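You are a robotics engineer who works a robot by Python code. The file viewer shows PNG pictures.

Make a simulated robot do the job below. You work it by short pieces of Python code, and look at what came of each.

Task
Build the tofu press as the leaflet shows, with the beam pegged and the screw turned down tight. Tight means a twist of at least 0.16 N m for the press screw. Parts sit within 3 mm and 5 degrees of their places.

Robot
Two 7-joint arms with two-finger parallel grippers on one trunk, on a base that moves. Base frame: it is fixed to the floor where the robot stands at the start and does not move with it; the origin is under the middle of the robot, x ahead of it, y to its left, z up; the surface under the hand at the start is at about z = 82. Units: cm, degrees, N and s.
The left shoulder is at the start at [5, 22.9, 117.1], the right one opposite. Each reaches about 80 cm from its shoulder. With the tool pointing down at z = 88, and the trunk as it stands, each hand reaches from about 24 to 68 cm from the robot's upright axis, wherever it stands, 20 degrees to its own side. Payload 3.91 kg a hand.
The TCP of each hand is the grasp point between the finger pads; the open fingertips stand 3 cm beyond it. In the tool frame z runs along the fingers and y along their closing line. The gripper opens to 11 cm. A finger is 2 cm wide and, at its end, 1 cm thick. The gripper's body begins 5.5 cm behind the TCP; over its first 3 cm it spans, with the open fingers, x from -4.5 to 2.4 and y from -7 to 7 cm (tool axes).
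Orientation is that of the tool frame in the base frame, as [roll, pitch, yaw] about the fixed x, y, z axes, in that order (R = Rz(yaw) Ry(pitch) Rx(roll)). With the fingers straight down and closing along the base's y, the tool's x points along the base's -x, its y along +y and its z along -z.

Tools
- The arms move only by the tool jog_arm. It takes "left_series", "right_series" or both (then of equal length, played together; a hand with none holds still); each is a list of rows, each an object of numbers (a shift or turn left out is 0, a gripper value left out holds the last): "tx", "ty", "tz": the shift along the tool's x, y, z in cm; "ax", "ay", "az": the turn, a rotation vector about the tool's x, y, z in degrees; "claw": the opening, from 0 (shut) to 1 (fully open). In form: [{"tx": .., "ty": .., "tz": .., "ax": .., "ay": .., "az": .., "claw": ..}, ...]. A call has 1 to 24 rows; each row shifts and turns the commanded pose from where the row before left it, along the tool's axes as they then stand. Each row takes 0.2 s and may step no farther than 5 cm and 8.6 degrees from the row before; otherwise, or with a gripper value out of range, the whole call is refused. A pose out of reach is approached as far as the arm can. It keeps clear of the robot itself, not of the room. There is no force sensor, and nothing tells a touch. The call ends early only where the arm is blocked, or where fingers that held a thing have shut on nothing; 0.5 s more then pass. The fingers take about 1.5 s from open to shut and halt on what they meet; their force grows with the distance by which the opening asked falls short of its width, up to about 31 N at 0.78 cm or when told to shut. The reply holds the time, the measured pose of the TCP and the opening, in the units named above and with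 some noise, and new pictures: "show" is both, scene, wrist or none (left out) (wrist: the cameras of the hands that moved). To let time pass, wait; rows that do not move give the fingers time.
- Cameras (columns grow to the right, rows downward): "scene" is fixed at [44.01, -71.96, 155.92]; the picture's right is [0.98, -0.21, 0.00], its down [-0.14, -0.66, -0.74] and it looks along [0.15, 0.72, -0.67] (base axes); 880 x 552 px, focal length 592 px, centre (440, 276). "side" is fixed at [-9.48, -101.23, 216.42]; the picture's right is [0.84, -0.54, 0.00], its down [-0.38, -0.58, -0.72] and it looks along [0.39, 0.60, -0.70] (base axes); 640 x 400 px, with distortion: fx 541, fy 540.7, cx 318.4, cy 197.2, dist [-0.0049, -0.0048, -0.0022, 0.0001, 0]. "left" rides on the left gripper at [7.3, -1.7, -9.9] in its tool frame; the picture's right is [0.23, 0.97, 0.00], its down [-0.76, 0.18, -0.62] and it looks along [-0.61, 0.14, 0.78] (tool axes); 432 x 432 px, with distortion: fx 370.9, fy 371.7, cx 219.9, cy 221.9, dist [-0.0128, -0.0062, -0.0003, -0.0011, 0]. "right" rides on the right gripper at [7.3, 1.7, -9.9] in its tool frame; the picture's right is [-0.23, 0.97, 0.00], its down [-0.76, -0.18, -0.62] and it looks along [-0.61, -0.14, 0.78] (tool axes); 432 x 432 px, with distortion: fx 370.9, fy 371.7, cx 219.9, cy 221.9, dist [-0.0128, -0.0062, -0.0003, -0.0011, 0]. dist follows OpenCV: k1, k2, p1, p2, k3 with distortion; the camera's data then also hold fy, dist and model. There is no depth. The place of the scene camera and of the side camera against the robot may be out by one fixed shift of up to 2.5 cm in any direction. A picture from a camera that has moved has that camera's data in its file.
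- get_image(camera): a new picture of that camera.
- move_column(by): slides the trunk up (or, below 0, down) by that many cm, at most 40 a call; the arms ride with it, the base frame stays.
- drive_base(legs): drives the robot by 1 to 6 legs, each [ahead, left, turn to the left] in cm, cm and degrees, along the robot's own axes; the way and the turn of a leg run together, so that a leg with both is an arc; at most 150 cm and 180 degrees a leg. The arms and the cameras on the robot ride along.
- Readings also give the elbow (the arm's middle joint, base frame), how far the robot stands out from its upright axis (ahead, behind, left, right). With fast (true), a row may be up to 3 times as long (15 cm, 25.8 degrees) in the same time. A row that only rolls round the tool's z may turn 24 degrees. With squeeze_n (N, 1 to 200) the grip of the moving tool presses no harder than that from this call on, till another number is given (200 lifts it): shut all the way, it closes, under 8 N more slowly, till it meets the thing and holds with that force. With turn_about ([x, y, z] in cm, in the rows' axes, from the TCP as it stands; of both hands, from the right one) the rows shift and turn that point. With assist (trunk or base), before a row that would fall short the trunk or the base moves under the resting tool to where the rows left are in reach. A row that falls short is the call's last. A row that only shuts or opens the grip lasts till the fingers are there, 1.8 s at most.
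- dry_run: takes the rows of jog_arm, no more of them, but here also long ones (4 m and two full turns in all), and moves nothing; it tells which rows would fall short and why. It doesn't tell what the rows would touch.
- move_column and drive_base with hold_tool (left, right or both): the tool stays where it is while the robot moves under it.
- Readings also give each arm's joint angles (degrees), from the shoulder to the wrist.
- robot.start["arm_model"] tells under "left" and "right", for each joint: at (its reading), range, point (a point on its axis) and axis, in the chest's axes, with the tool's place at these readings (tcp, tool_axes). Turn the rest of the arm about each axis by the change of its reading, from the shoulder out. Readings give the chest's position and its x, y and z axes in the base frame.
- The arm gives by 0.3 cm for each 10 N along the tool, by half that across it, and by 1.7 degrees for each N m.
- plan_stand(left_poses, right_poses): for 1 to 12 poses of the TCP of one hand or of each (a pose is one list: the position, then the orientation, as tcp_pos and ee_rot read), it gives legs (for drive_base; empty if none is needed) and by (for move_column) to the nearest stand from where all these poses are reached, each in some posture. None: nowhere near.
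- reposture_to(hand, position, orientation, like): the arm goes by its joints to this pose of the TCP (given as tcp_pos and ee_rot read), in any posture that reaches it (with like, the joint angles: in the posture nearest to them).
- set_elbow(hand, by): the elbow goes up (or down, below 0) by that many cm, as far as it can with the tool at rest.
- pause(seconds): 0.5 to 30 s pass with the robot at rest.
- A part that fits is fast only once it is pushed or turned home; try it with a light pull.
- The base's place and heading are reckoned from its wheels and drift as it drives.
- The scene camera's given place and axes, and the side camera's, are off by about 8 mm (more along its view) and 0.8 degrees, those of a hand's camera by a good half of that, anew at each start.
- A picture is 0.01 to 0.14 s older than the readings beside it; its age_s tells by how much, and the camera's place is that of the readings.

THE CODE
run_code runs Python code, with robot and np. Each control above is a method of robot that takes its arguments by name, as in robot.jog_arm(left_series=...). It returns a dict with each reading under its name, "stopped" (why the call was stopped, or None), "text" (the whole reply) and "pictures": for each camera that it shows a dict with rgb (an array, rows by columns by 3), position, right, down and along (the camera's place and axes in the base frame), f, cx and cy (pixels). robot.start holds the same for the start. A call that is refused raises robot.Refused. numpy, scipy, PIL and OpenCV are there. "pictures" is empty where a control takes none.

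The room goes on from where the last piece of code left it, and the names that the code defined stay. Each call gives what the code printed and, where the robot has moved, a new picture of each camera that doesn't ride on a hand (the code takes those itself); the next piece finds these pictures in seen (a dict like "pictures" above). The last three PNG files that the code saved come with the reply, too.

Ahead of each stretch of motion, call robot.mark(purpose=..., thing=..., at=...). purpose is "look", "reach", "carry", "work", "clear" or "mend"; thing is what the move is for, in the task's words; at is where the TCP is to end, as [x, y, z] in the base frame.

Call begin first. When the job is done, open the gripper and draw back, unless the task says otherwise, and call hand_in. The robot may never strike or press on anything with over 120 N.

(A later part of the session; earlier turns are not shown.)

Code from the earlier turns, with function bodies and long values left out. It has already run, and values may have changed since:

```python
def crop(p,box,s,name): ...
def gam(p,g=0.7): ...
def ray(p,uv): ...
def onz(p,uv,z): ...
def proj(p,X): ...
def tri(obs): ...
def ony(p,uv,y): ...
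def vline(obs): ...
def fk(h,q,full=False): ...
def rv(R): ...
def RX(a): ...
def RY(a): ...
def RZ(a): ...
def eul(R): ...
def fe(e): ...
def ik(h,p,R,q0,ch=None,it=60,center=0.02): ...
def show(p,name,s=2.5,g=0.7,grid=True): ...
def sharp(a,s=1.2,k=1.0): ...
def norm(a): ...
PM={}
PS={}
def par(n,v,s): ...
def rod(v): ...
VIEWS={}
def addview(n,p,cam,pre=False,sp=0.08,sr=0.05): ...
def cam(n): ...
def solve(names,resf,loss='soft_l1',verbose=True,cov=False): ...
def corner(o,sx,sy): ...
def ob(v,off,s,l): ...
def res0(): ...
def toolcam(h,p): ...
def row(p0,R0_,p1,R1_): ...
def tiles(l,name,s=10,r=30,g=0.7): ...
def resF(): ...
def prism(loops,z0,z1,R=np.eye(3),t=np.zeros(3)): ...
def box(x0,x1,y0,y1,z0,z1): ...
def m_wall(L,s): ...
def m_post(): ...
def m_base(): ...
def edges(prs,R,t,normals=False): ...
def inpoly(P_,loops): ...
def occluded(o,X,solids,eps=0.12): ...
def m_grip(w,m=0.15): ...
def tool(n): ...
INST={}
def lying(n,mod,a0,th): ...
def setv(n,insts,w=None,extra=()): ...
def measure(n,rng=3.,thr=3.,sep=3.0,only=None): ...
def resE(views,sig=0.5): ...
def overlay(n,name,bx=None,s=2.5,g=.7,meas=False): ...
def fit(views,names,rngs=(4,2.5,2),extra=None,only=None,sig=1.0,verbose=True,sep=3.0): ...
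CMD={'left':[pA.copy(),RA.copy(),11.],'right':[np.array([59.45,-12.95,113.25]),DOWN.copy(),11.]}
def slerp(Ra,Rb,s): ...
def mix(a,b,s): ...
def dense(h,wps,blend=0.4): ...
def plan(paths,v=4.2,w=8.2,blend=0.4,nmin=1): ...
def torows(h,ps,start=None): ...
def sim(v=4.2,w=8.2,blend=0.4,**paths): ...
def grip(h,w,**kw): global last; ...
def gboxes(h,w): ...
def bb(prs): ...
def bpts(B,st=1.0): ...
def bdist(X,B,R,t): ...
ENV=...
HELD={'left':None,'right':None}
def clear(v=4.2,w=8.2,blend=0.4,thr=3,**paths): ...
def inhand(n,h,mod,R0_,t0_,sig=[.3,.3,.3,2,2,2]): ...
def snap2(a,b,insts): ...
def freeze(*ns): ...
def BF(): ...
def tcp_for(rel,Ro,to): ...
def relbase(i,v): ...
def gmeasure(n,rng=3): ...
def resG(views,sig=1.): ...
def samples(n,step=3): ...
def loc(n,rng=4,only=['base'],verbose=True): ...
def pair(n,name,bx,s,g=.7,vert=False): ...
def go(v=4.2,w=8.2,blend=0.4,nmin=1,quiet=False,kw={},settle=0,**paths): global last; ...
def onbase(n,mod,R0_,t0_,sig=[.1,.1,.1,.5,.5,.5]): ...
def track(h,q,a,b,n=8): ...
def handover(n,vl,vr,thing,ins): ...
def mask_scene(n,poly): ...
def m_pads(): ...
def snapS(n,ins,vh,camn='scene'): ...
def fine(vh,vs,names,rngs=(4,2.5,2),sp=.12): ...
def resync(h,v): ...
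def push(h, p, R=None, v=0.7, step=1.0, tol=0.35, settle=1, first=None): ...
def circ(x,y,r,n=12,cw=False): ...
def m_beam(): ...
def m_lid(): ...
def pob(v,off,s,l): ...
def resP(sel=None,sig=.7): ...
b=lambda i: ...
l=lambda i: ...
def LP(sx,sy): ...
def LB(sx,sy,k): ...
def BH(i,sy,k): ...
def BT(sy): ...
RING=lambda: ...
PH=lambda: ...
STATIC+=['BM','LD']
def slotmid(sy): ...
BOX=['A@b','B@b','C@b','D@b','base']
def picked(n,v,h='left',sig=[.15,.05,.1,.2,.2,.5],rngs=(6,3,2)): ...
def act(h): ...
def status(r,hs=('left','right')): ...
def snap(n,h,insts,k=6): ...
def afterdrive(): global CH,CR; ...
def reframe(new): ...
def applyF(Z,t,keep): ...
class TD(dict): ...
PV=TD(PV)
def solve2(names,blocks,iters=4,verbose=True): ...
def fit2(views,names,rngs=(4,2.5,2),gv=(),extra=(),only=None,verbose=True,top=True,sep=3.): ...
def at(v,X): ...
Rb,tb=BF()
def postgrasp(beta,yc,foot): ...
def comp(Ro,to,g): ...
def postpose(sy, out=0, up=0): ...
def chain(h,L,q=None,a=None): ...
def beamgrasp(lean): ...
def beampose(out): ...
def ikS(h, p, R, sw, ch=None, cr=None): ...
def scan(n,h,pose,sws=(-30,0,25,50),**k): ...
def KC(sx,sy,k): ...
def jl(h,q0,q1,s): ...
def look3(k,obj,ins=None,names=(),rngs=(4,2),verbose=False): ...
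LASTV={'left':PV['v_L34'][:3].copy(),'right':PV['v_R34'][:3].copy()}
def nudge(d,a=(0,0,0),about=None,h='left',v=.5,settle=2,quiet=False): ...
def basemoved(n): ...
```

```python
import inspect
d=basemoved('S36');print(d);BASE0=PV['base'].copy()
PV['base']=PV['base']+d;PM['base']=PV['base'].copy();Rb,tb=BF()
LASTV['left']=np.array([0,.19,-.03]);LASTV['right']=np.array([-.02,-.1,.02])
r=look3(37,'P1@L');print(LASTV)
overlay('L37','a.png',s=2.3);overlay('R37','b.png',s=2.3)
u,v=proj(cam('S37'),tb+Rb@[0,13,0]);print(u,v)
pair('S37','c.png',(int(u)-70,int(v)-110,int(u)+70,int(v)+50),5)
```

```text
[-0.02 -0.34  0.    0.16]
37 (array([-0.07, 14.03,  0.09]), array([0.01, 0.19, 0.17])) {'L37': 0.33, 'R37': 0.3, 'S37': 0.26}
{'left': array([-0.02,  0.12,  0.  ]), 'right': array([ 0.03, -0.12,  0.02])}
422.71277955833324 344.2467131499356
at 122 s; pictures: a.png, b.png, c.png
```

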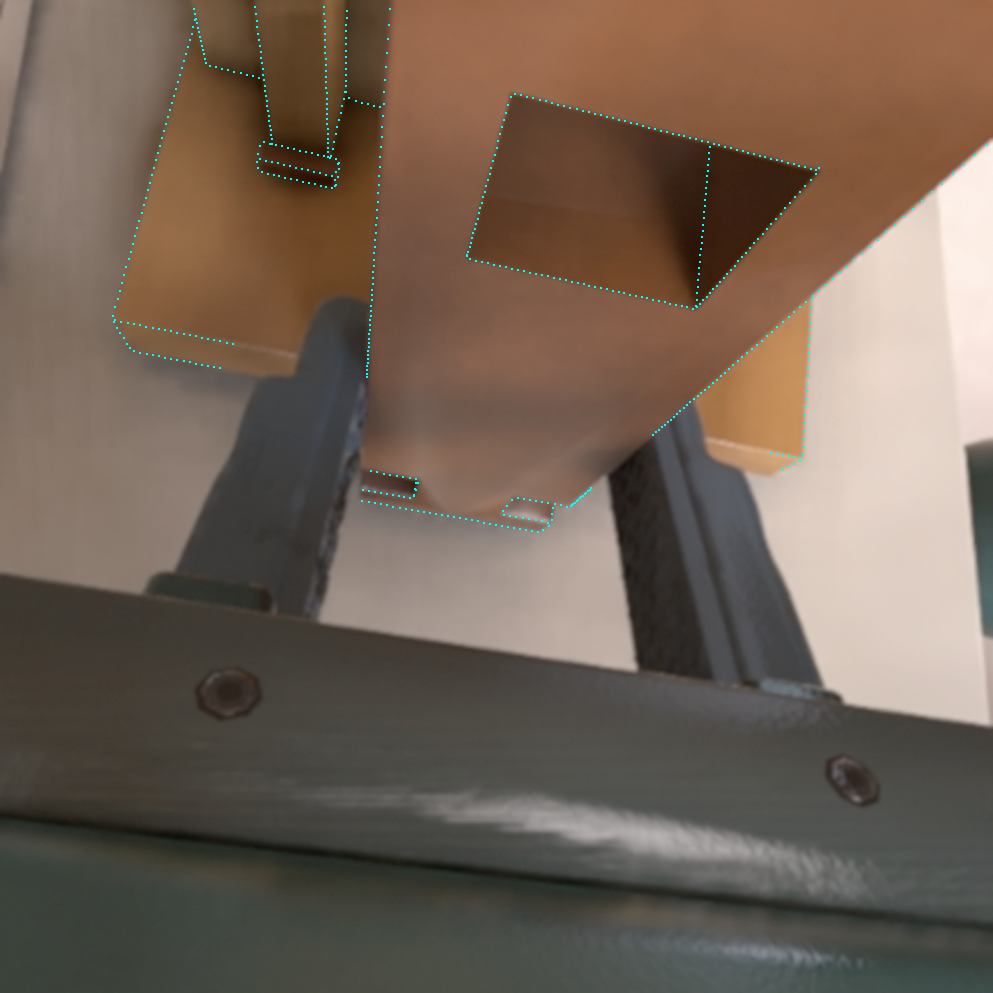

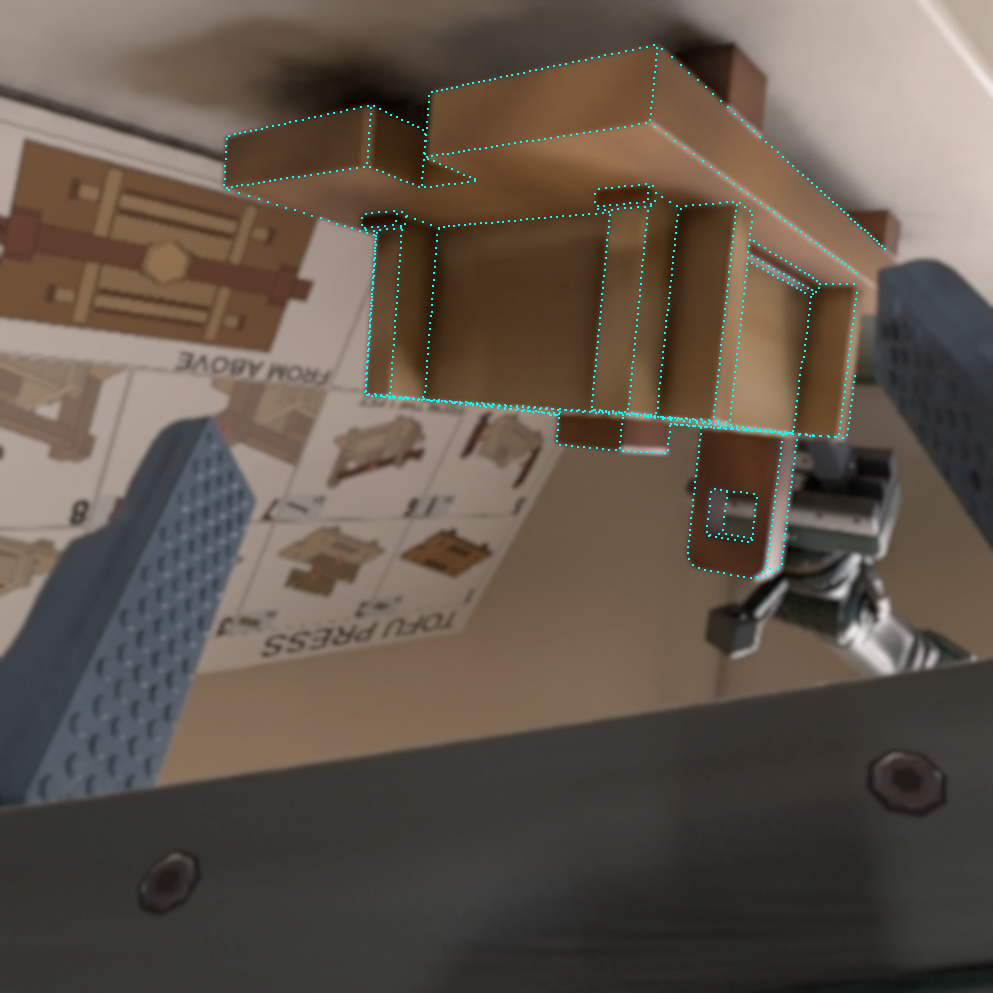

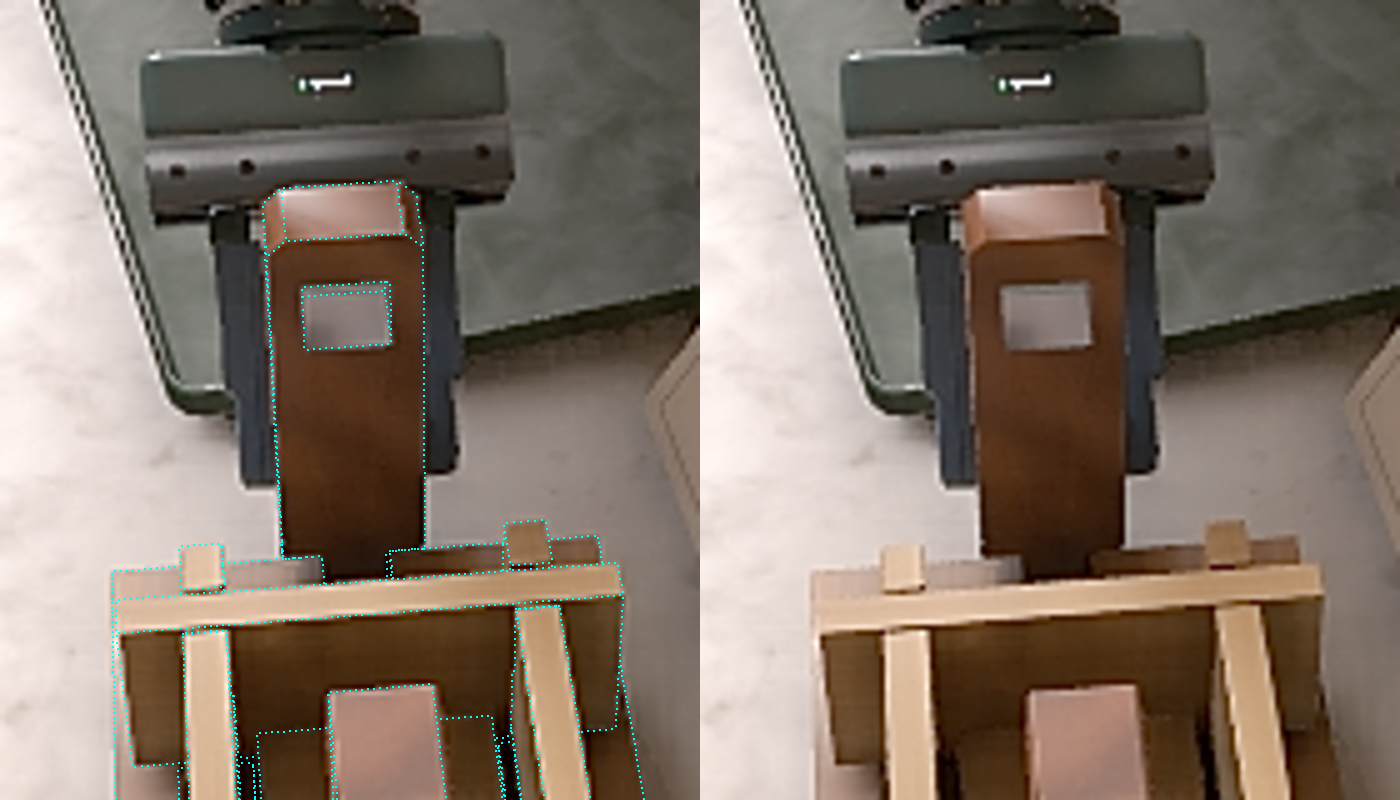

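```python
for k in ['zt','bd','pd','bn','br','wl','ws','bm','ld','kd']: print(k,np.round(PV[k],3).tolist())
print([(n,np.round(cam(n)['position'],0).tolist()) for n in VIEWS if VIEWS[n]['cam']=='right'])
pair('R37','a.png',(270,0,400,130),5.5)
pair('R37','b.png',(270,165,370,265),7)
pair('L37','c.png',(140,180,280,250),8,vert=True)
```

```text
zt [82.454]
bd [15.034, 26.015]
pd [4.385, 2.211, 1.998, 1.688, 1.123, 13.313, 10.257, 2.5, 2.499, 0.557]
bn [1.599, 2.113, 2.182]
br [4.613, 0.865, 0.417, 0.462, 10.047, 8.811, 1.647]
wl [17.033, 6.001, 1.192, 6.121, 1.307, 3.024]
ws [14.059, 4.614]
bm [2.411, 2.374, 15.438, 13.077, 14.951, 1.555, 2.318, 14.059]
ld [10.704, 6.738, 1.35, 3.952, 2.766, 5.887]
kd [11.833, 4.496, 4.756]
[('R0', [33.0, -9.0, 123.0]), ('R1', [52.0, -12.0, 123.0]), ('R5', [48.0, -1.0, 117.0]), ('R6', [49.0, -1.0, 111.0]), ('R7', [50.0, -19.0, 102.0]), ('R8', [50.0, -19.0, 101.0]), ('R9', [50.0, -19.0, 101.0]), ('R10', [50.0, -19.0, 108.0]), ('R13', [51.0, -15.0, 109.0]), ('R13b', [51.0, -11.0, 105.0]), ('R14', [59.0, -19.0, 103.0]), ('R15', [59.0, -20.0, 101.0]), ('R16', [59.0, -19.0, 108.0]), ('R18', [49.0, -14.0, 112.0]), ('R18b', [49.0, -10.0, 107.0]), ('R19', [44.0, -30.0, 108.0]), ('R20', [44.0, -30.0, 101.0]), ('R23', [49.0, -14.0, 112.0]), ('R23b', [49.0, -10.0, 107.0]), ('R24', [46.0, -18.0, 108.0]), ('R25', [46.0, -18.0, 101.0]), ('R26', [51.0, -42.0, 110.0]), ('R33', [32.0, -54.0, 92.0]), ('R34', [32.0, -54.0, 92.0]), ('R35', [32.0, -54.0, 92.0]), ('R36', [32.0, -54.0, 92.0]), ('R37', [32.0, -54.0, 92.0])]
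at 122 s; pictures: a.png, b.png, c.png
```

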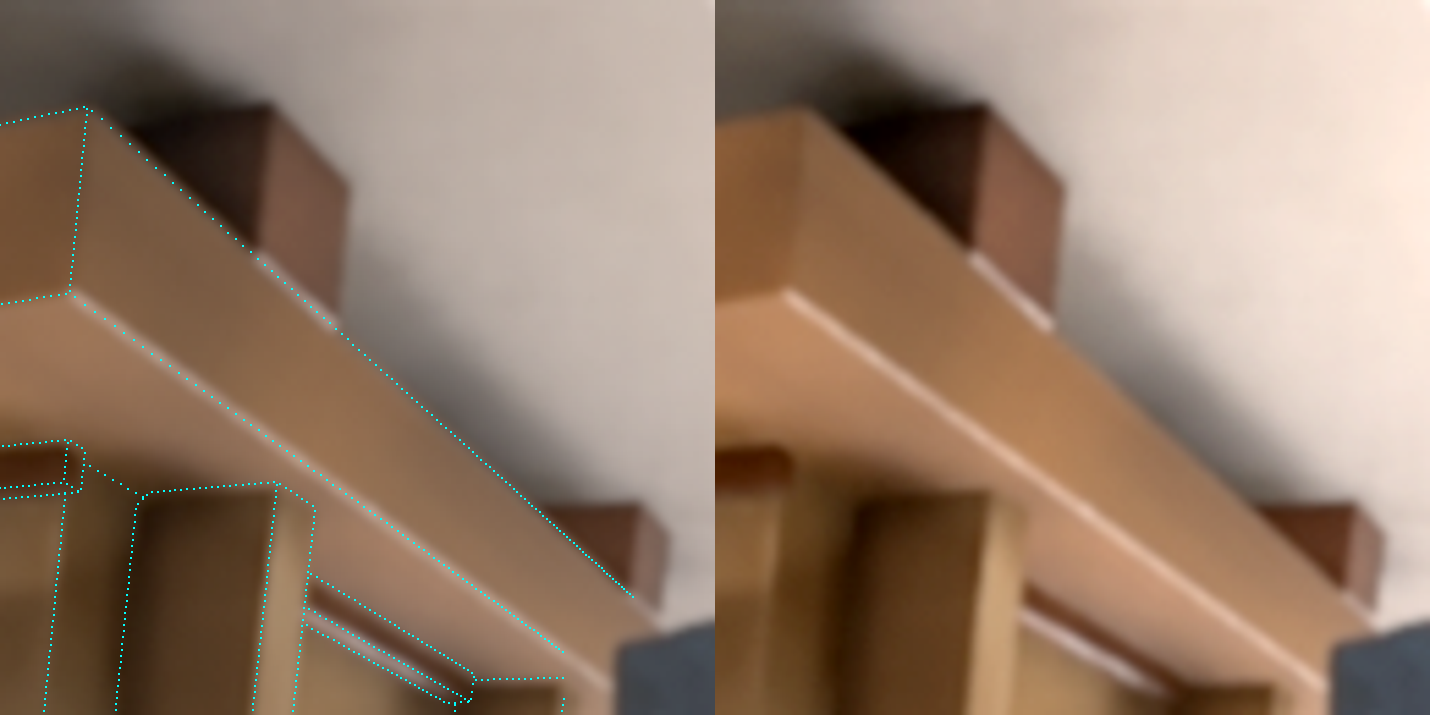

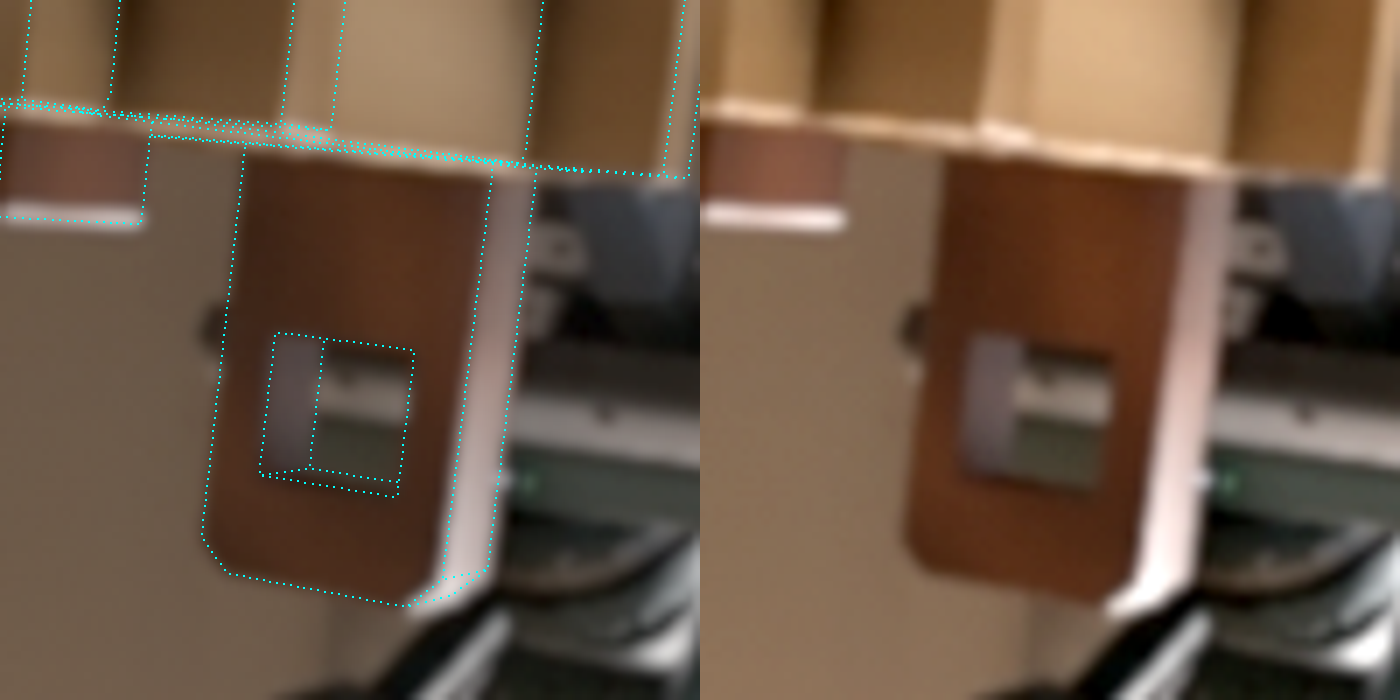

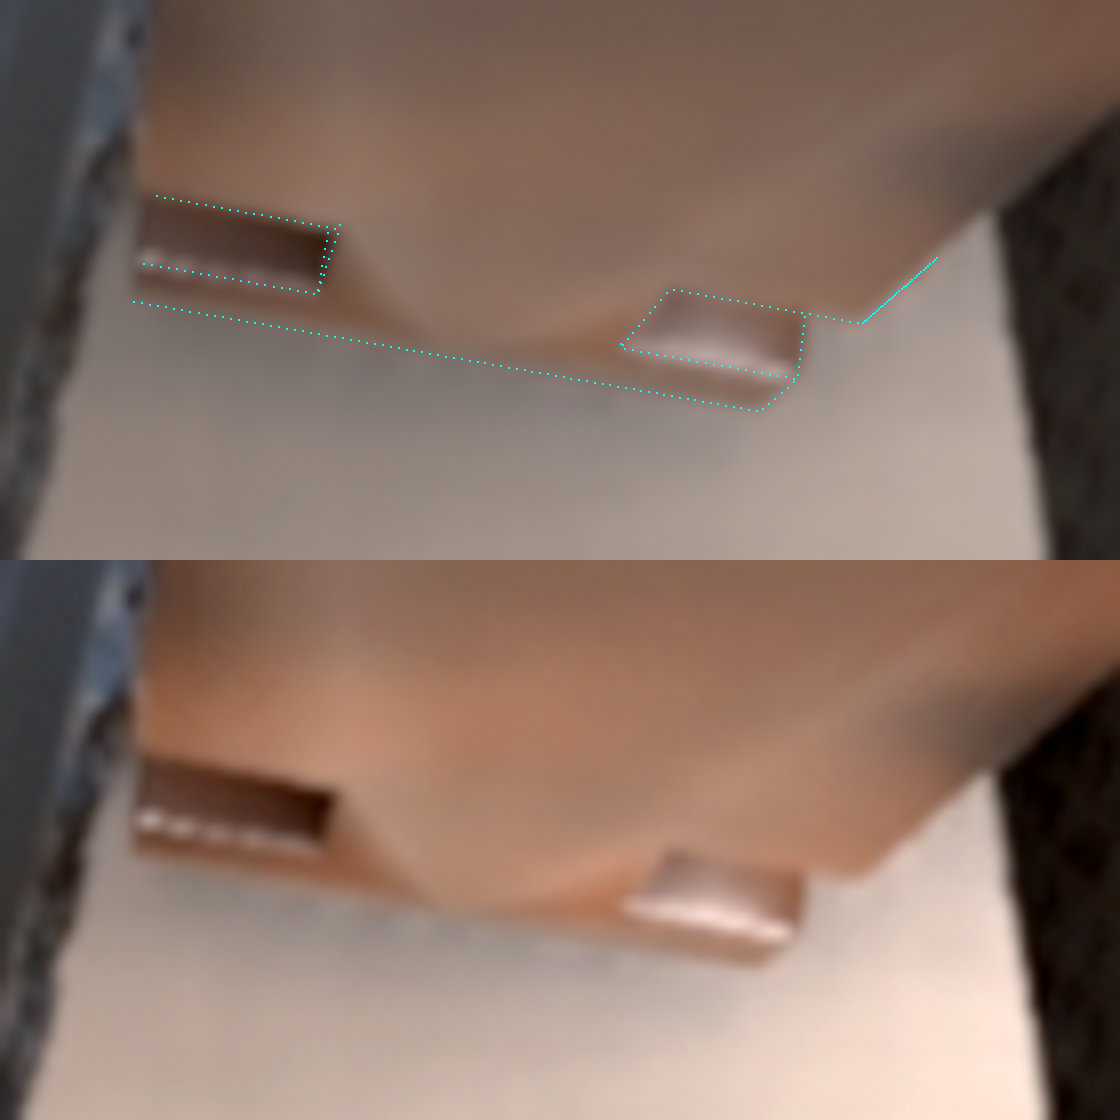

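```python
c=cam('R37')
def onplane(v,uv,n,X0):
    c=cam(v);r=ray(c,*uv) if len(inspect.signature(ray).parameters)==3 else ray(c,uv)
    o,d=(r if isinstance(r,tuple) else (np.array(c['position']),r));return o+d*((X0-o)@n)/(d@n)
for z in[(272,103),(258,255),(350,185),(338,328),(642,503),(670,537),(660,612)]:
    uv=(270+z[0]/5.5-.5,z[1]/5.5-.5);X=onplane('R37',uv,Rb[:,0],tb+Rb@[-7.517,0,0]);print(z,Rb.T@(X-tb))
```

```text
(272, 103) [-7.52 -9.18 -3.13]
(258, 255) [-7.52 -9.14 -1.64]
(350, 185) [-7.52 -6.91 -3.14]
(338, 328) [-7.52 -6.82 -1.63]
(642, 503) [-7.52  6.94 -3.09]
(670, 537) [-7.52  9.05 -3.04]
(660, 612) [-7.52  9.01 -1.74]
at 122 s; pictures: none, as the robot has not moved
```

```python
robot.mark(purpose='work',thing='left post into its notch',at=(CMD['left'][0]+Rb@[0.07,-2.1,-.1]).tolist())
nudge([.08,-.15,-.16],v=.06,settle=2)
r=look3(38,'P1@L');print(basemoved('S38'),LASTV)
```

```text
left p [ 54.19 -11.07  89.55] err [-0.08  0.02 -0.03] fk err [-0.11  0.07  0.02] rot err [-0.26 -0.1   0.49] w 4.33 
   q [81.0, 41.3, -112.3, 118.5, -104.7, 16.7, -6.9] elbow [56.56, 31.86, 112.61]
t 124.0 chest [18.94, -3.02, 117.15] stopped None
38 (array([ 0.02, 13.92,  0.04]), array([-0.42, -0.06,  0.21])) {'L38': 0.3, 'R38': 0.32, 'S38': 0.29}
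[ 0. -0.  0. -0.] {'left': array([-0.02,  0.17, -0.03]), 'right': array([ 0.03, -0.06,  0.02])}
at 124 s; pictures: scene, side
```

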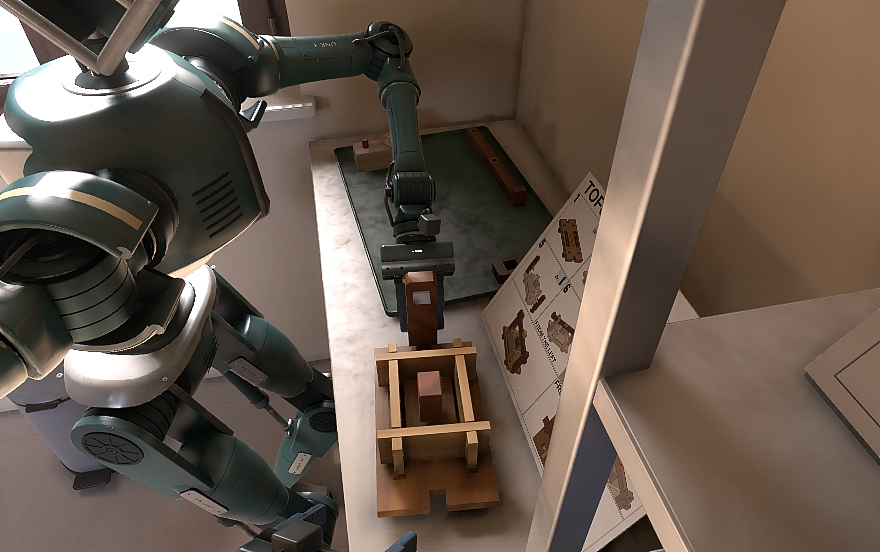

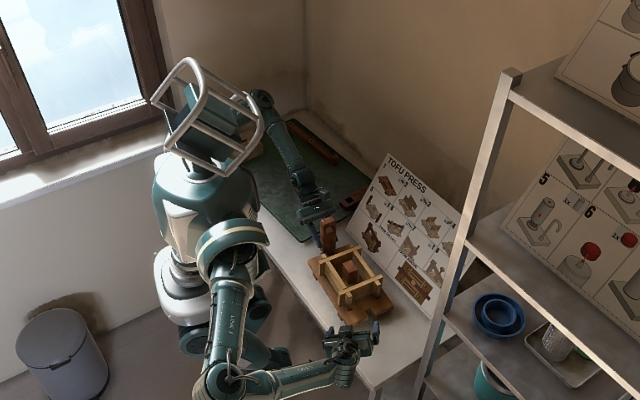

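```python
nudge([0,-.5,0],v=.2,settle=2)
r=look3(39,'P1@L');print(basemoved('S39'),LASTV)
```

```text
left p [ 54.16 -11.4   89.59] err [-0.05  0.19  0.01] fk err [-0.04  0.11  0.01] rot err [-0.16 -0.05  0.32] w 4.33 
   q [80.5, 40.5, -111.5, 118.1, -106.0, 17.5, -5.3] elbow [56.25, 31.37, 112.49]
t 125.3 chest [18.94, -3.0, 117.15] stopped None
39 (array([ 0.05, 13.48,  0.05]), array([-0.19, -0.02,  0.26])) {'L39': 0.31, 'R39': 0.32, 'S39': 0.29}
[ 0.   -0.01  0.   -0.05] {'left': array([-0.03,  0.16, -0.01]), 'right': array([ 0.02, -0.1 ,  0.03])}
at 125 s; pictures: scene, side
```

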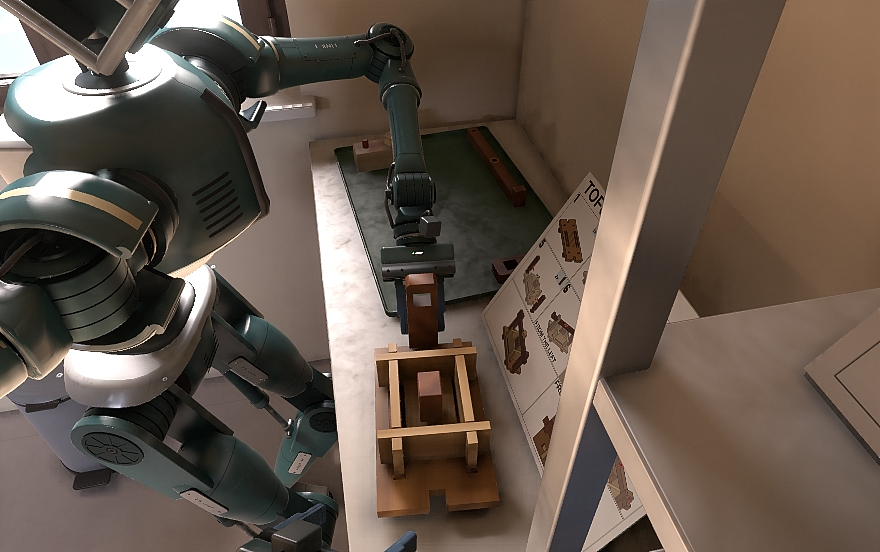

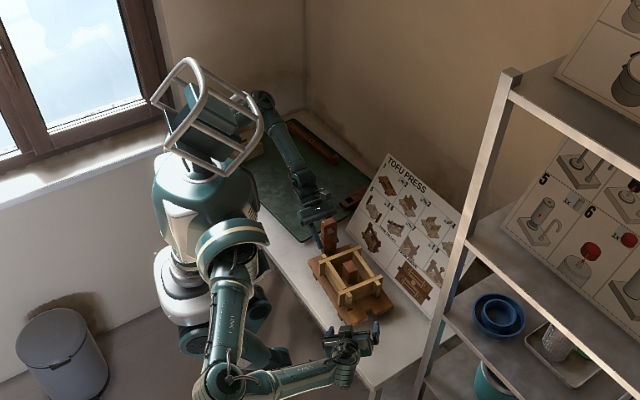

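```python
nudge([-.03,-1.65,0],v=.45,settle=2)
r=look3(40,'P1@L');print(basemoved('S40'),LASTV)
u,v=proj(cam('S40'),tb+Rb@[0,13,0]);pair('S40','c.png',(int(u)-70,int(v)-110,int(u)+70,int(v)+50),5)
```

```text
left p [ 54.05 -13.18  89.49] err [ 0.06  0.04 -0.09] fk err [-0.09  0.02  0.03] rot err [ 0.13 -0.15  0.49] w 4.33 
   q [78.7, 37.6, -109.0, 116.8, -109.5, 19.6, -1.2] elbow [56.98, 30.02, 111.42]
t 127.1 chest [18.95, -3.0, 117.15] stopped None
40 (array([ 0.04, 11.91,  0.04]), array([0.14, 0.1 , 0.32])) {'L40': 0.38, 'R40': 0.35, 'S40': 0.77}
[-0.   -0.13  0.   -0.06] {'left': array([ 0.02,  0.28, -0.01]), 'right': array([0.02, 0.07, 0.01])}
at 127 s; pictures: scene, side, c.png
```

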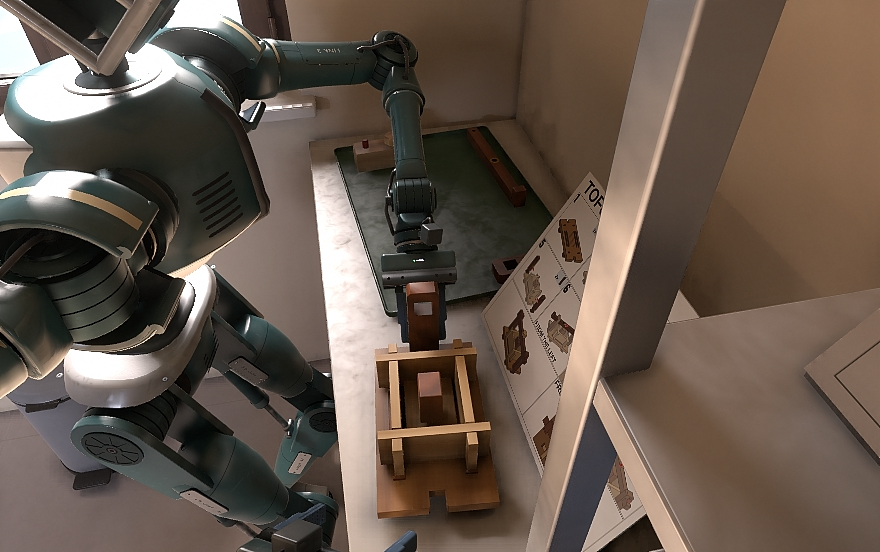

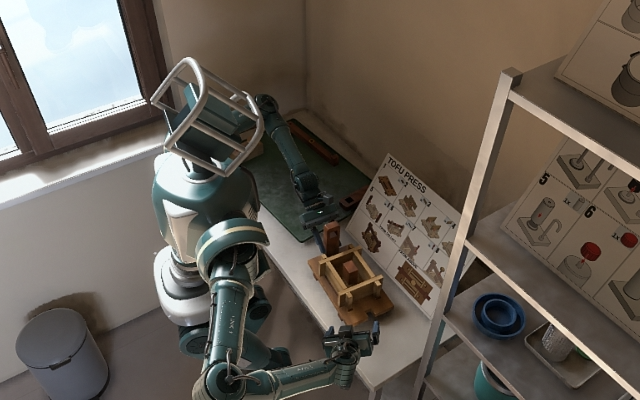

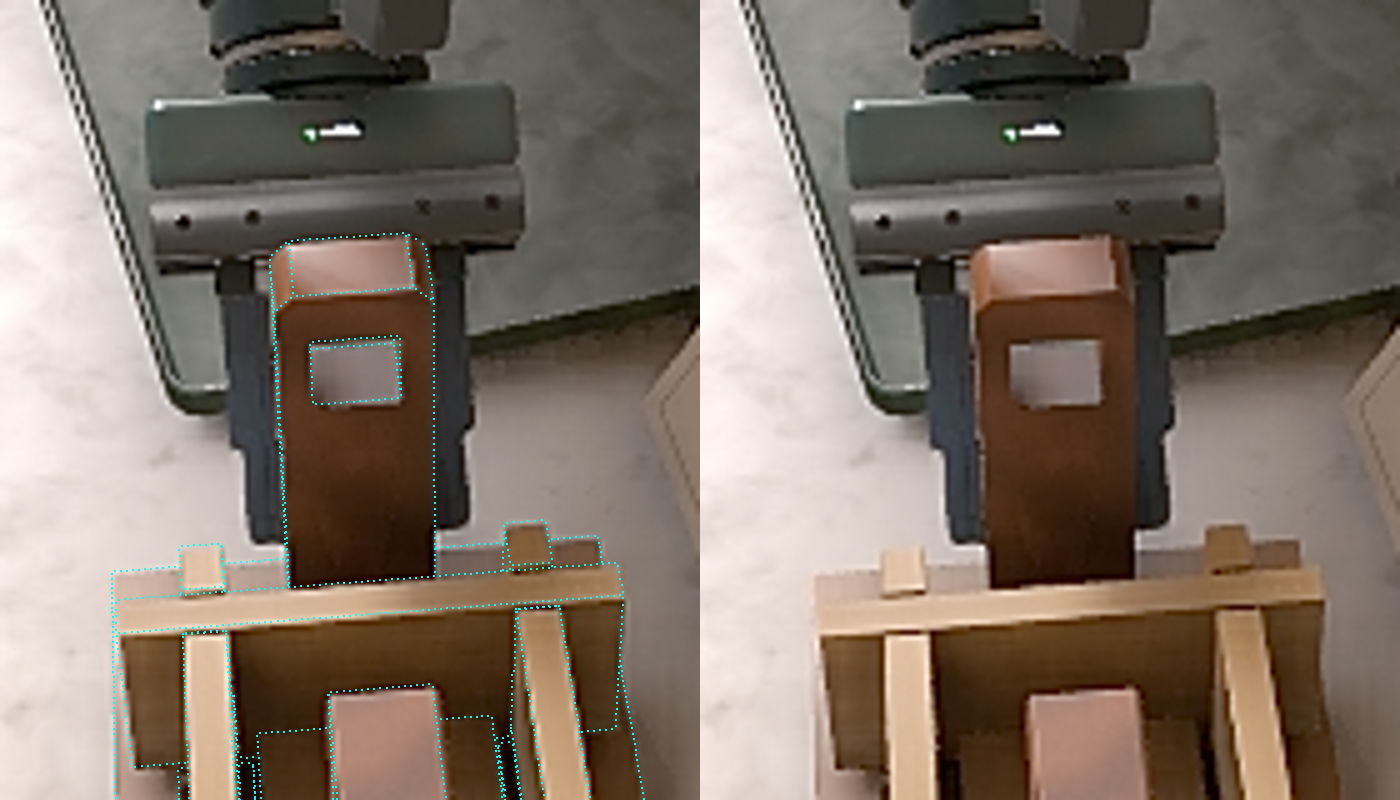

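```python
def updbase(S):
    global Rb,tb
    d=basemoved(S);PV['base']=PV['base']+d;PM['base']=PV['base'].copy();Rb,tb=BF()
    for c in LASTV: LASTV[c]=LASTV[c]+np.r_[d[:2],0]
    return d
print(updbase('S40'));r=look3(41,'P1@L');print(LASTV)
R,t=INST['P1@L'][1]('L41');onbase('P1@b','post',Rb.T@R,Rb.T@(t-tb),[.1,.1,.05,1,1,1]);STATIC.append('P1@b');HELD['left']=None
print(ENV if len(str(ENV))<3000 else list(ENV));print(STATIC,HELD)
g2=postgrasp(40,7,False);pg,Rg=comp(*INST['P2'][1](None),g2);print(pg,eul(Rg))
```

```text
[-0.   -0.13  0.   -0.06]
41 (array([ 0.04, 11.92,  0.05]), array([0.11, 0.08, 0.36])) {'L41': 0.36, 'R41': 0.34, 'S41': 0.29}
{'left': array([0.02, 0.16, 0.  ]), 'right': array([ 0.01, -0.04,  0.01])}
{'tray': ([(39, 92, -55, 57, 70, 82.45)], array([[1., 0., 0.],
       [0., 1., 0.],
       [0., 0., 1.]]), array([0., 0., 0.])), 'leaflet': ([(0, 3, -52, np.float64(-6.667810956147023), 0, np.float64(30.24621446953368))], array([[ 0.87,  0.  ,  0.5 ],
       [ 0.  ,  1.  ,  0.  ],
       [-0.5 ,  0.  ,  0.87]]), array([64.76,  0.  , 82.52])), 'block': ([(-6, 6, -2.5, 2.6, 0, 4.8), (-4.4, -2.8, -0.7, 0.9, 4.8, 6.5), (0.8, 5.2, -2, 2.5, 4.8, 7)], array([[ 1.  , -0.08,  0.  ],
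       [ 0.08,  1.  ,  0.  ],
       [ 0.  ,  0.  ,  1.  ]]), array([55.49, 43.85, 82.45])), 'shelf': ([(52, 100, -100, -56, 0, 200)], array([[1., 0., 0.],
       [0., 1., 0.],
       [0., 0., 1.]]), array([0., 0., 0.])), 'wallL': ([(0, 100, 59, 70, 0, 200)], array([[1., 0., 0.],
       [0., 1., 0.],
       [0., 0., 1.]]), array([0., 0., 0.])), 'wallB': ([(92, 100, -60, 70, 0, 200)], array([[1., 0., 0.],
       [0., 1., 0.],
       [0., 0., 1.]]), array([0., 0., 0.])), 'chest': ([(-15, 18, -17, 17, -22, 13)], array([[ 0.98,  0.21,  0.  ],
       [-0.21,  0.98, -0.  ],
       [-0.  ,  0.  ,  1.  ]]), array([ 19.  ,  -3.03, 117.13]))}
['P2', 'base', 'A@b', 'B@b', 'C@b', 'BM', 'D@b', 'LD@b', 'P1@b'] {'left': None, 'right': None}
[75.09  1.96 85.62] [-180.     40.   -175.51]
at 127 s; pictures: none, as the robot has not moved
```

```python
p0,R0_,_=CMD['left'];print(gboxes('left',7))
CMDsave=[np.copy(x) for x in CMD['left']];CMD['left'][2]=6.4
pre=pg-Rg[:,2]*4.5+[0,0,2.0]
path=[(p0-R0_[:,2]*6,R0_,7),(np.array([60,0.,96]),slerp(R0_,Rg,.5),7),(np.array([66,3.,94.5]),slerp(R0_,Rg,.9),7),(pre,Rg,7)]
sim(left=path);clear(left=path+[(pg,Rg,7)],thr=4)
CMD['left'][2]=CMDsave[2]
```

```text
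[(-4.5, 2.4, -7, 7, -8.5, -5.5), (-4.8, 3.2, -7, 7, -12, -8.5), (-4.5, 4.5, -4.5, 4.5, -24, -12), (5.8, 10.2, -3.9, 0.10000000000000009, -13.5, -9), (-1, 1, -4.5, -3.5, 0, 3), (-1.1, 1.1, -5.1, -3.5, -5.5, 0.6), (-1, 1, 3.5, 4.5, 0, 3), (-1.1, 1.1, 3.5, 5.1, -5.5, 0.6)]
rows 17
left end [ 100.   31. -124.  112. -135.   71.  -66.] min [  82.   31. -124.  112. -135.   19.  -66.] max [ 106.   48. -110.  124.  -88.   73.   -7.] err 0.0 elbow [ 58.45  26.77 120.64]
every row is in reach
clearance {('left', 'base'): (2.42, '1/35'), ('left', 'A@b'): (3.04, '1/35'), ('left', 'B@b'): (3.01, '1/35'), ('left', 'P1@b'): (1.05, '1/35'), ('left', 'leaflet'): (1.13, '35/35'), ('left', 'P2'): (1.31, '35/35'), ('left', 'tray'): (0.23, '35/35')}
at 127 s; pictures: scene, side
```

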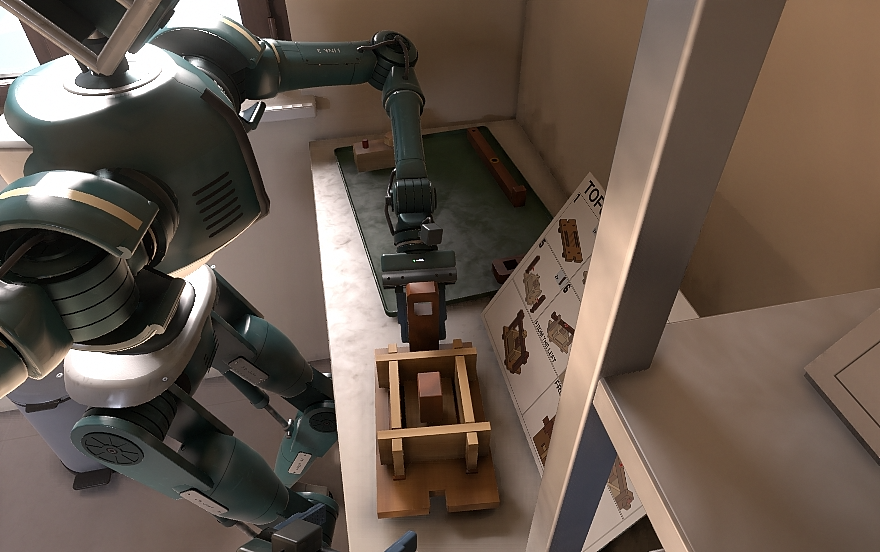

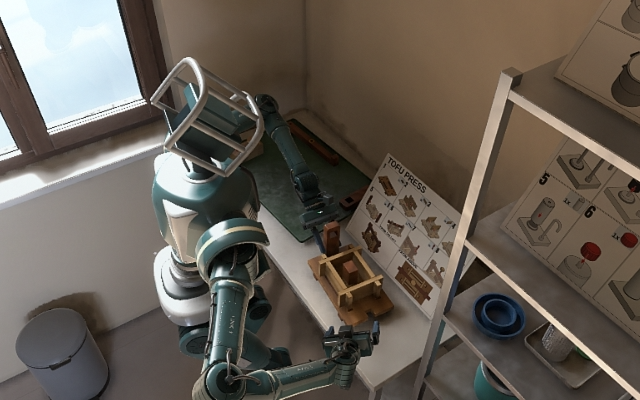

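```python
def p2place(out,up):
    R,t=postpose(-1,out,up);return comp(RZ(180)@R,t,g2)
for o in (0,2.8): scan('place%g'%o,'left',p2place(o,.05),sws=(-30,-15,0,15,30))
scan('pick','left',(pg,Rg),sws=(-30,-15,0,15,30))
pp,Rp=p2place(2.8,.05);print(pp,eul(Rp))
L=[('a',path[0]),('b',path[1]),('c',path[2]),('pre',path[3]),('g',(pg,Rg)),('lift',(pg+[-8,1,10],Rg)),('turn',(np.array([58,-10,108.]),slerp(Rg,Rp,.7))),('over',(np.array([53,-25,109.]),Rp)),('o2',(pp+[0,0,12],Rp)),('pl',(pp,Rp))]
q=chain('left',L)
for sw in(-15,0,15):print(ikS('left',pp,Rp,sw)[1])
```

```text
place0  |-30: [  60   -6  -79   82 -120   48   -2] m=17 |-15: [  70   -5  -90   82 -114   40    4] m=18 |0: [  79   -6 -100   82 -107   30   10] m=17 |15: [  89   -8 -110   82 -102   20   16] m=15 |30: [  98  -12 -120   82  -96   11   22] m=11
place2.8  |-30: [  61  -11  -79   75 -119   47   -4] m=12 |-15: [  70  -10  -90   75 -111   39    2] m=13 |0: [  79  -11 -100   75 -104   30    7] m=12 |15: [  88  -13 -110   75  -95   21   11] m=10 |30: [  97  -17 -120   75  -83   11   10] m=6
pick  |-30: [  44   32  -62  101 -166   85 -106] m=-2 |-15: [  57   36  -79  101 -158   81  -95] m=6 |0: [  71   36  -97  101 -150   76  -84] m=14 |15: [  84   33 -114  101 -144   70  -74] m=20 |30: [  95   27 -130  101 -139   62  -64] m=17
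[ 50.82 -39.43  93.3 ] [-180.    -50.    -96.79]
left a [54.6 -8.5 93.3] [  84.   48. -109.  123.  -92.   22.  -17.] 0.0 elbow [ 55.  35. 114.] wrist [ 56.   6. 105.] j6min 19.0
left b [60.  0. 96.] [ 104.   47. -112.  125.  -97.   58.  -45.] 0.0 elbow [ 55.  34. 122.] wrist [ 58.   5. 114.] j6min 26.0
left c [66.   3.  94.5] [ 107.   37. -122.  125. -125.   73.  -58.] 0.0 elbow [ 57.  30. 124.] wrist [ 56.   3. 111.] j6min 60.0
left pre [72.2  1.7 91.1] [ 100.   31. -125.  112. -135.   70.  -66.] 0.0 elbow [ 58.  27. 121.] wrist [ 60.   1. 106.] j6min 70.0
left g [75.1  2.  85.6] [  92.   29. -124.  101. -141.   65.  -67.] 0.0 elbow [ 59.  26. 117.] wrist [ 63.   1. 100.] j6min 65.0
left lift [67.1  3.  95.6] [ 103.   37. -119.  125. -133.   81.  -65.] 0.0 elbow [ 57.  30. 122.] wrist [ 55.   2. 110.] j6min 67.0
left turn [ 58. -10. 108.] [100.  36. -86. 115. -80.  67. -29.] 0.0 elbow [ 58.  29. 122.] wrist [ 58.  -1. 125.] j6min 67.0
left over [ 53. -25. 109.] [ 93.  17. -86. 108. -93.  45.  10.] 0.0 elbow [ 60.  19. 119.] wrist [ 55. -11. 121.] j6min 45.0
left o2 [ 50.8 -39.4 105.3] [ 90. -10. -89.  80. -96.  41.   8.] 0.0 elbow [ 57.   5. 117.] wrist [ 53. -25. 118.] j6min 41.0
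left pl [ 50.8 -39.4  93.3] [  78.  -11.  -98.   75. -105.   31.    6.] 0.0 elbow [ 56.   5. 110.] wrist [ 53. -25. 106.] j6min 31.0
[ 54.94   4.95 106.87]
[ 55.94   4.34 111.17]
[ 55.91   3.17 115.48]
at 127 s; pictures: none, as the robot has not moved
```

```python
robot.mark(purpose='clear',thing='left post',at=path[0][0].tolist())
grip('left',6.4)
robot.mark(purpose='reach',thing='second post',at=pg.tolist())
go(left=path,settle=1)
snap('L42','left',['P2']);overlay('L42','a.png',s=2.3)
print(PV['P2'],PS['P2'],PS['v_L42'])
```

```text
left p [ 54.03 -13.3   89.37] err [ 0.04 -0.08 -0.21] fk err [-0.07 -0.12 -0.17] rot err [ 0.05 -0.01 -0.16] w 6.45 
   q [78.9, 37.1, -109.5, 116.2, -108.4, 19.1, -2.4] elbow [57.04, 29.52, 111.67]
t 127.9 chest [18.97, -3.04, 117.14] stopped None
left p [72.43  1.62 90.9 ] err [ 0.22 -0.12 -0.17] fk err [ 0.08 -0.03 -0.12] rot err [ 0.46  0.03 -0.  ] w 6.92 
   q [103.0, 28.8, -128.4, 111.2, -133.9, 68.0, -63.6] elbow [58.61, 25.72, 122.14]
t 131.8 chest [18.96, -3.03, 117.13] stopped None
[83.16  2.6   4.49] [2. 2. 4.] [0.06 0.06 0.06 0.05 0.05 0.05]
at 132 s; pictures: scene, side, a.png
```

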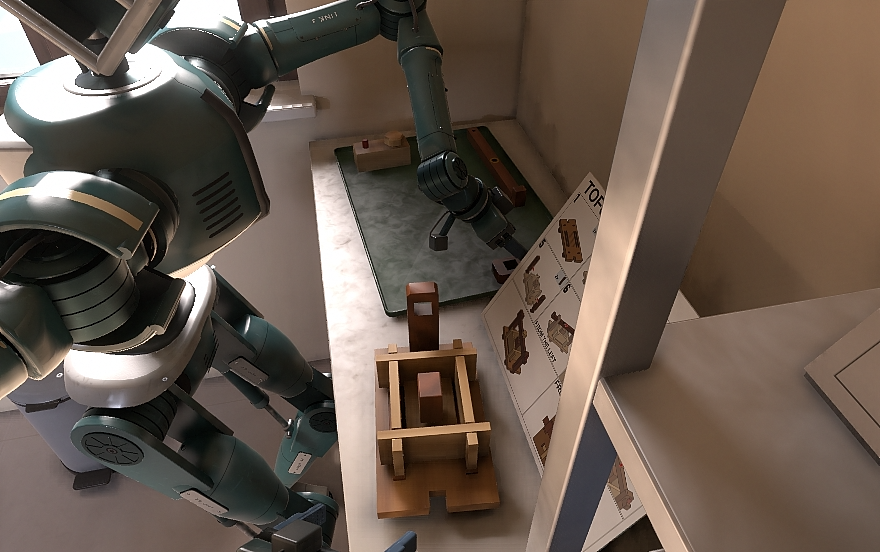

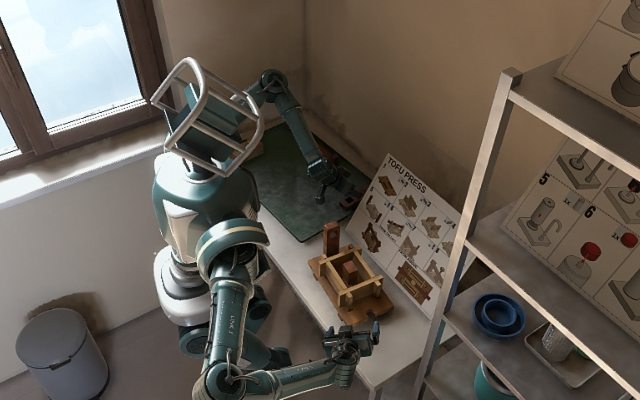

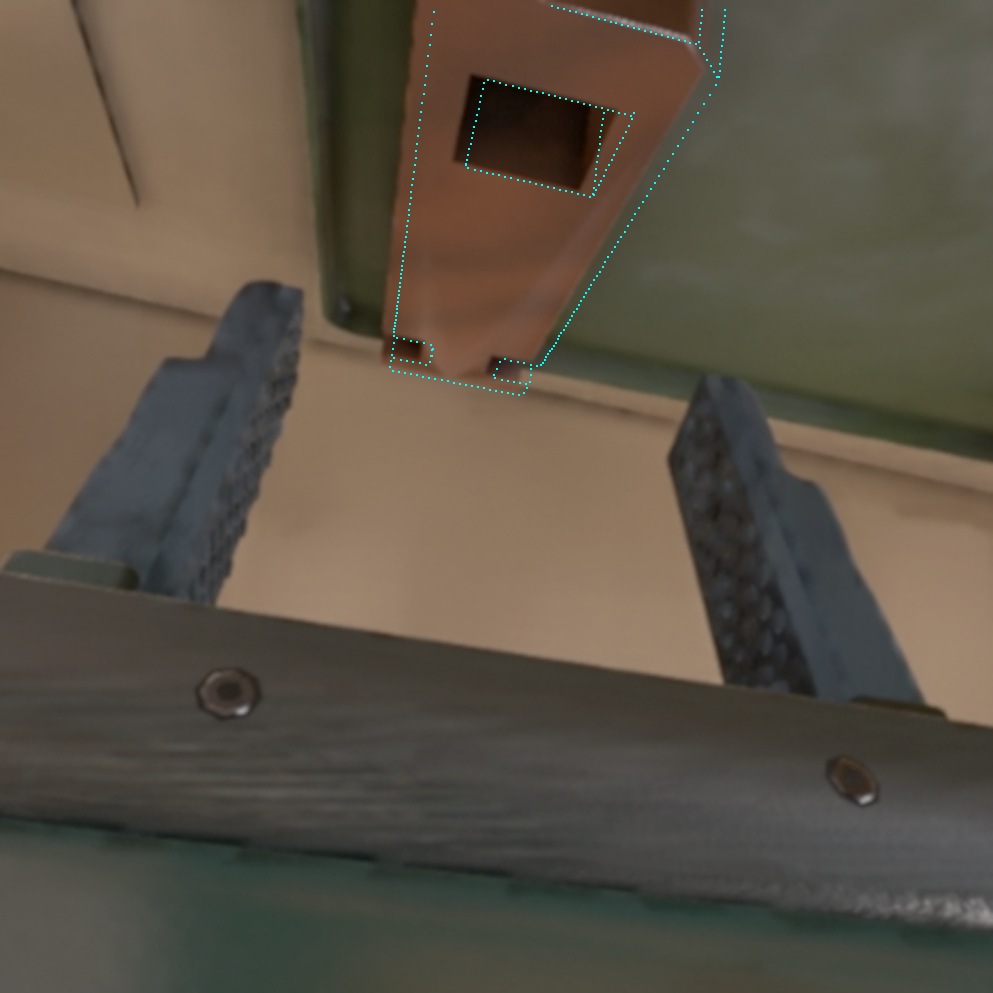

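```python
PV['P2'][1]-=.25;PM['P2']=PV['P2'].copy()
fit2(['L42'],['P2','v_L42'],rngs=(8,4,2),top=False);print(PV['P2'],PV['v_L42']);overlay('L42','a.png',(130,0,340,210),s=4.5)
snap('S42','scene',BOX+['P1@b'],8);snap('R42','right',BOX+['P1@b']);PV['v_R42'][:3]=LASTV['right'];PS['v_R42'][:3]=.15
print(basemoved('S42'));fit2(['S42','R42'],['P1@b','v_R42'],rngs=(4,2),top=False);print(relbase('P1@b','S42'))
pg,Rg=comp(*INST['P2'][1](None),g2);print(pg,eul(Rg));clear(left=[(pg,Rg,6.2)],thr=3)
```

```text
P2 [83.1   2.29  4.27] +- [0.06 0.06 0.09]
v_L42 [ 0.    0.   -0.01  0.01 -0.05  0.  ] +- [0.06 0.06 0.02 0.05 0.04 0.05]
{'L42': (266, 0.5)}
[83.1   2.29  4.27] [ 0.    0.   -0.01  0.01 -0.05  0.  ]
[-0.01 -0.03  0.   -0.04]
P1@b [-0.04 -0.03  0.04  0.2  -0.06  0.31] +- [0.05 0.08 0.03 0.44 0.27 0.56]
v_R42 [ 0.04 -0.06  0.02 -0.08  0.03  0.18] +- [0.02 0.02 0.02 0.04 0.04 0.03]
{'S42': (588, 0.29), 'R42': (716, 0.34)}
(array([ 0.  , 11.88,  0.09]), array([0.31, 0.01, 0.67]))
[75.03  1.68 85.62] [ 180.     40.   -175.73]
clearance {('left', 'leaflet'): (0.88, '5/5'), ('left', 'P2'): (0.91, '5/5'), ('left', 'tray'): (0.23, '5/5')}
at 132 s; pictures: a.png
```

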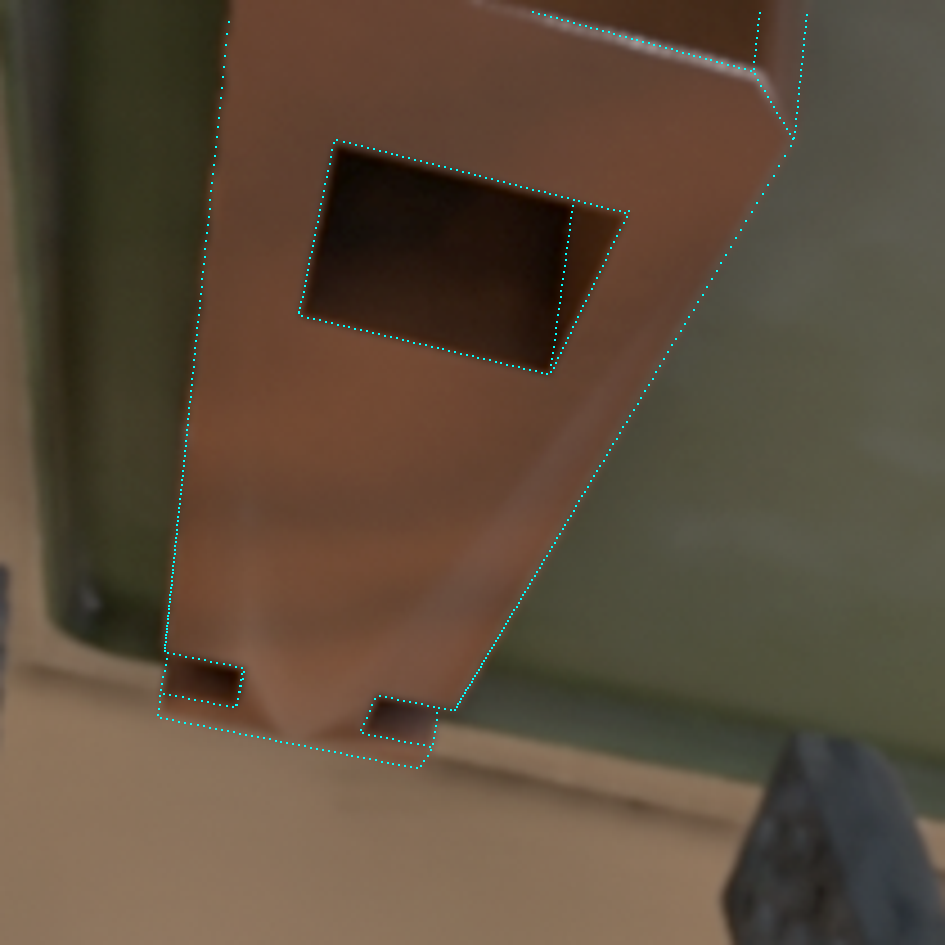

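```python
c=cam('L42');Rw,tw=INST['P2'][1](None)
for z in[(20,30),(35,30),(60,30),(40,400),(55,400),(75,400)]:
    uv=(130+z[0]/4.5-.5,z[1]/4.5-.5);print(z,[ (Rw.T@(onz(c,uv,h)-tw)).round(2) for h in(82.45,82.9)])
crop(gam(VIEWS['L42']['p'],.6),(100,0,220,170),6,'a.png')
```

```text
(20, 30) [array([-4.31,  9.12, -1.11]), array([-4.2 ,  9.67, -0.66])]
(35, 30) [array([-4.16,  9.17, -1.11]), array([-4.06,  9.72, -0.66])]
(60, 30) [array([-3.92,  9.25, -1.11]), array([-3.83,  9.8 , -0.66])]
(40, 400) [array([-4.34,  2.37, -1.11]), array([-4.23,  3.18, -0.66])]
(55, 400) [array([-4.14,  2.45, -1.11]), array([-4.03,  3.26, -0.66])]
(75, 400) [array([-3.87,  2.57, -1.11]), array([-3.78,  3.37, -0.66])]
at 132 s; pictures: a.png
```

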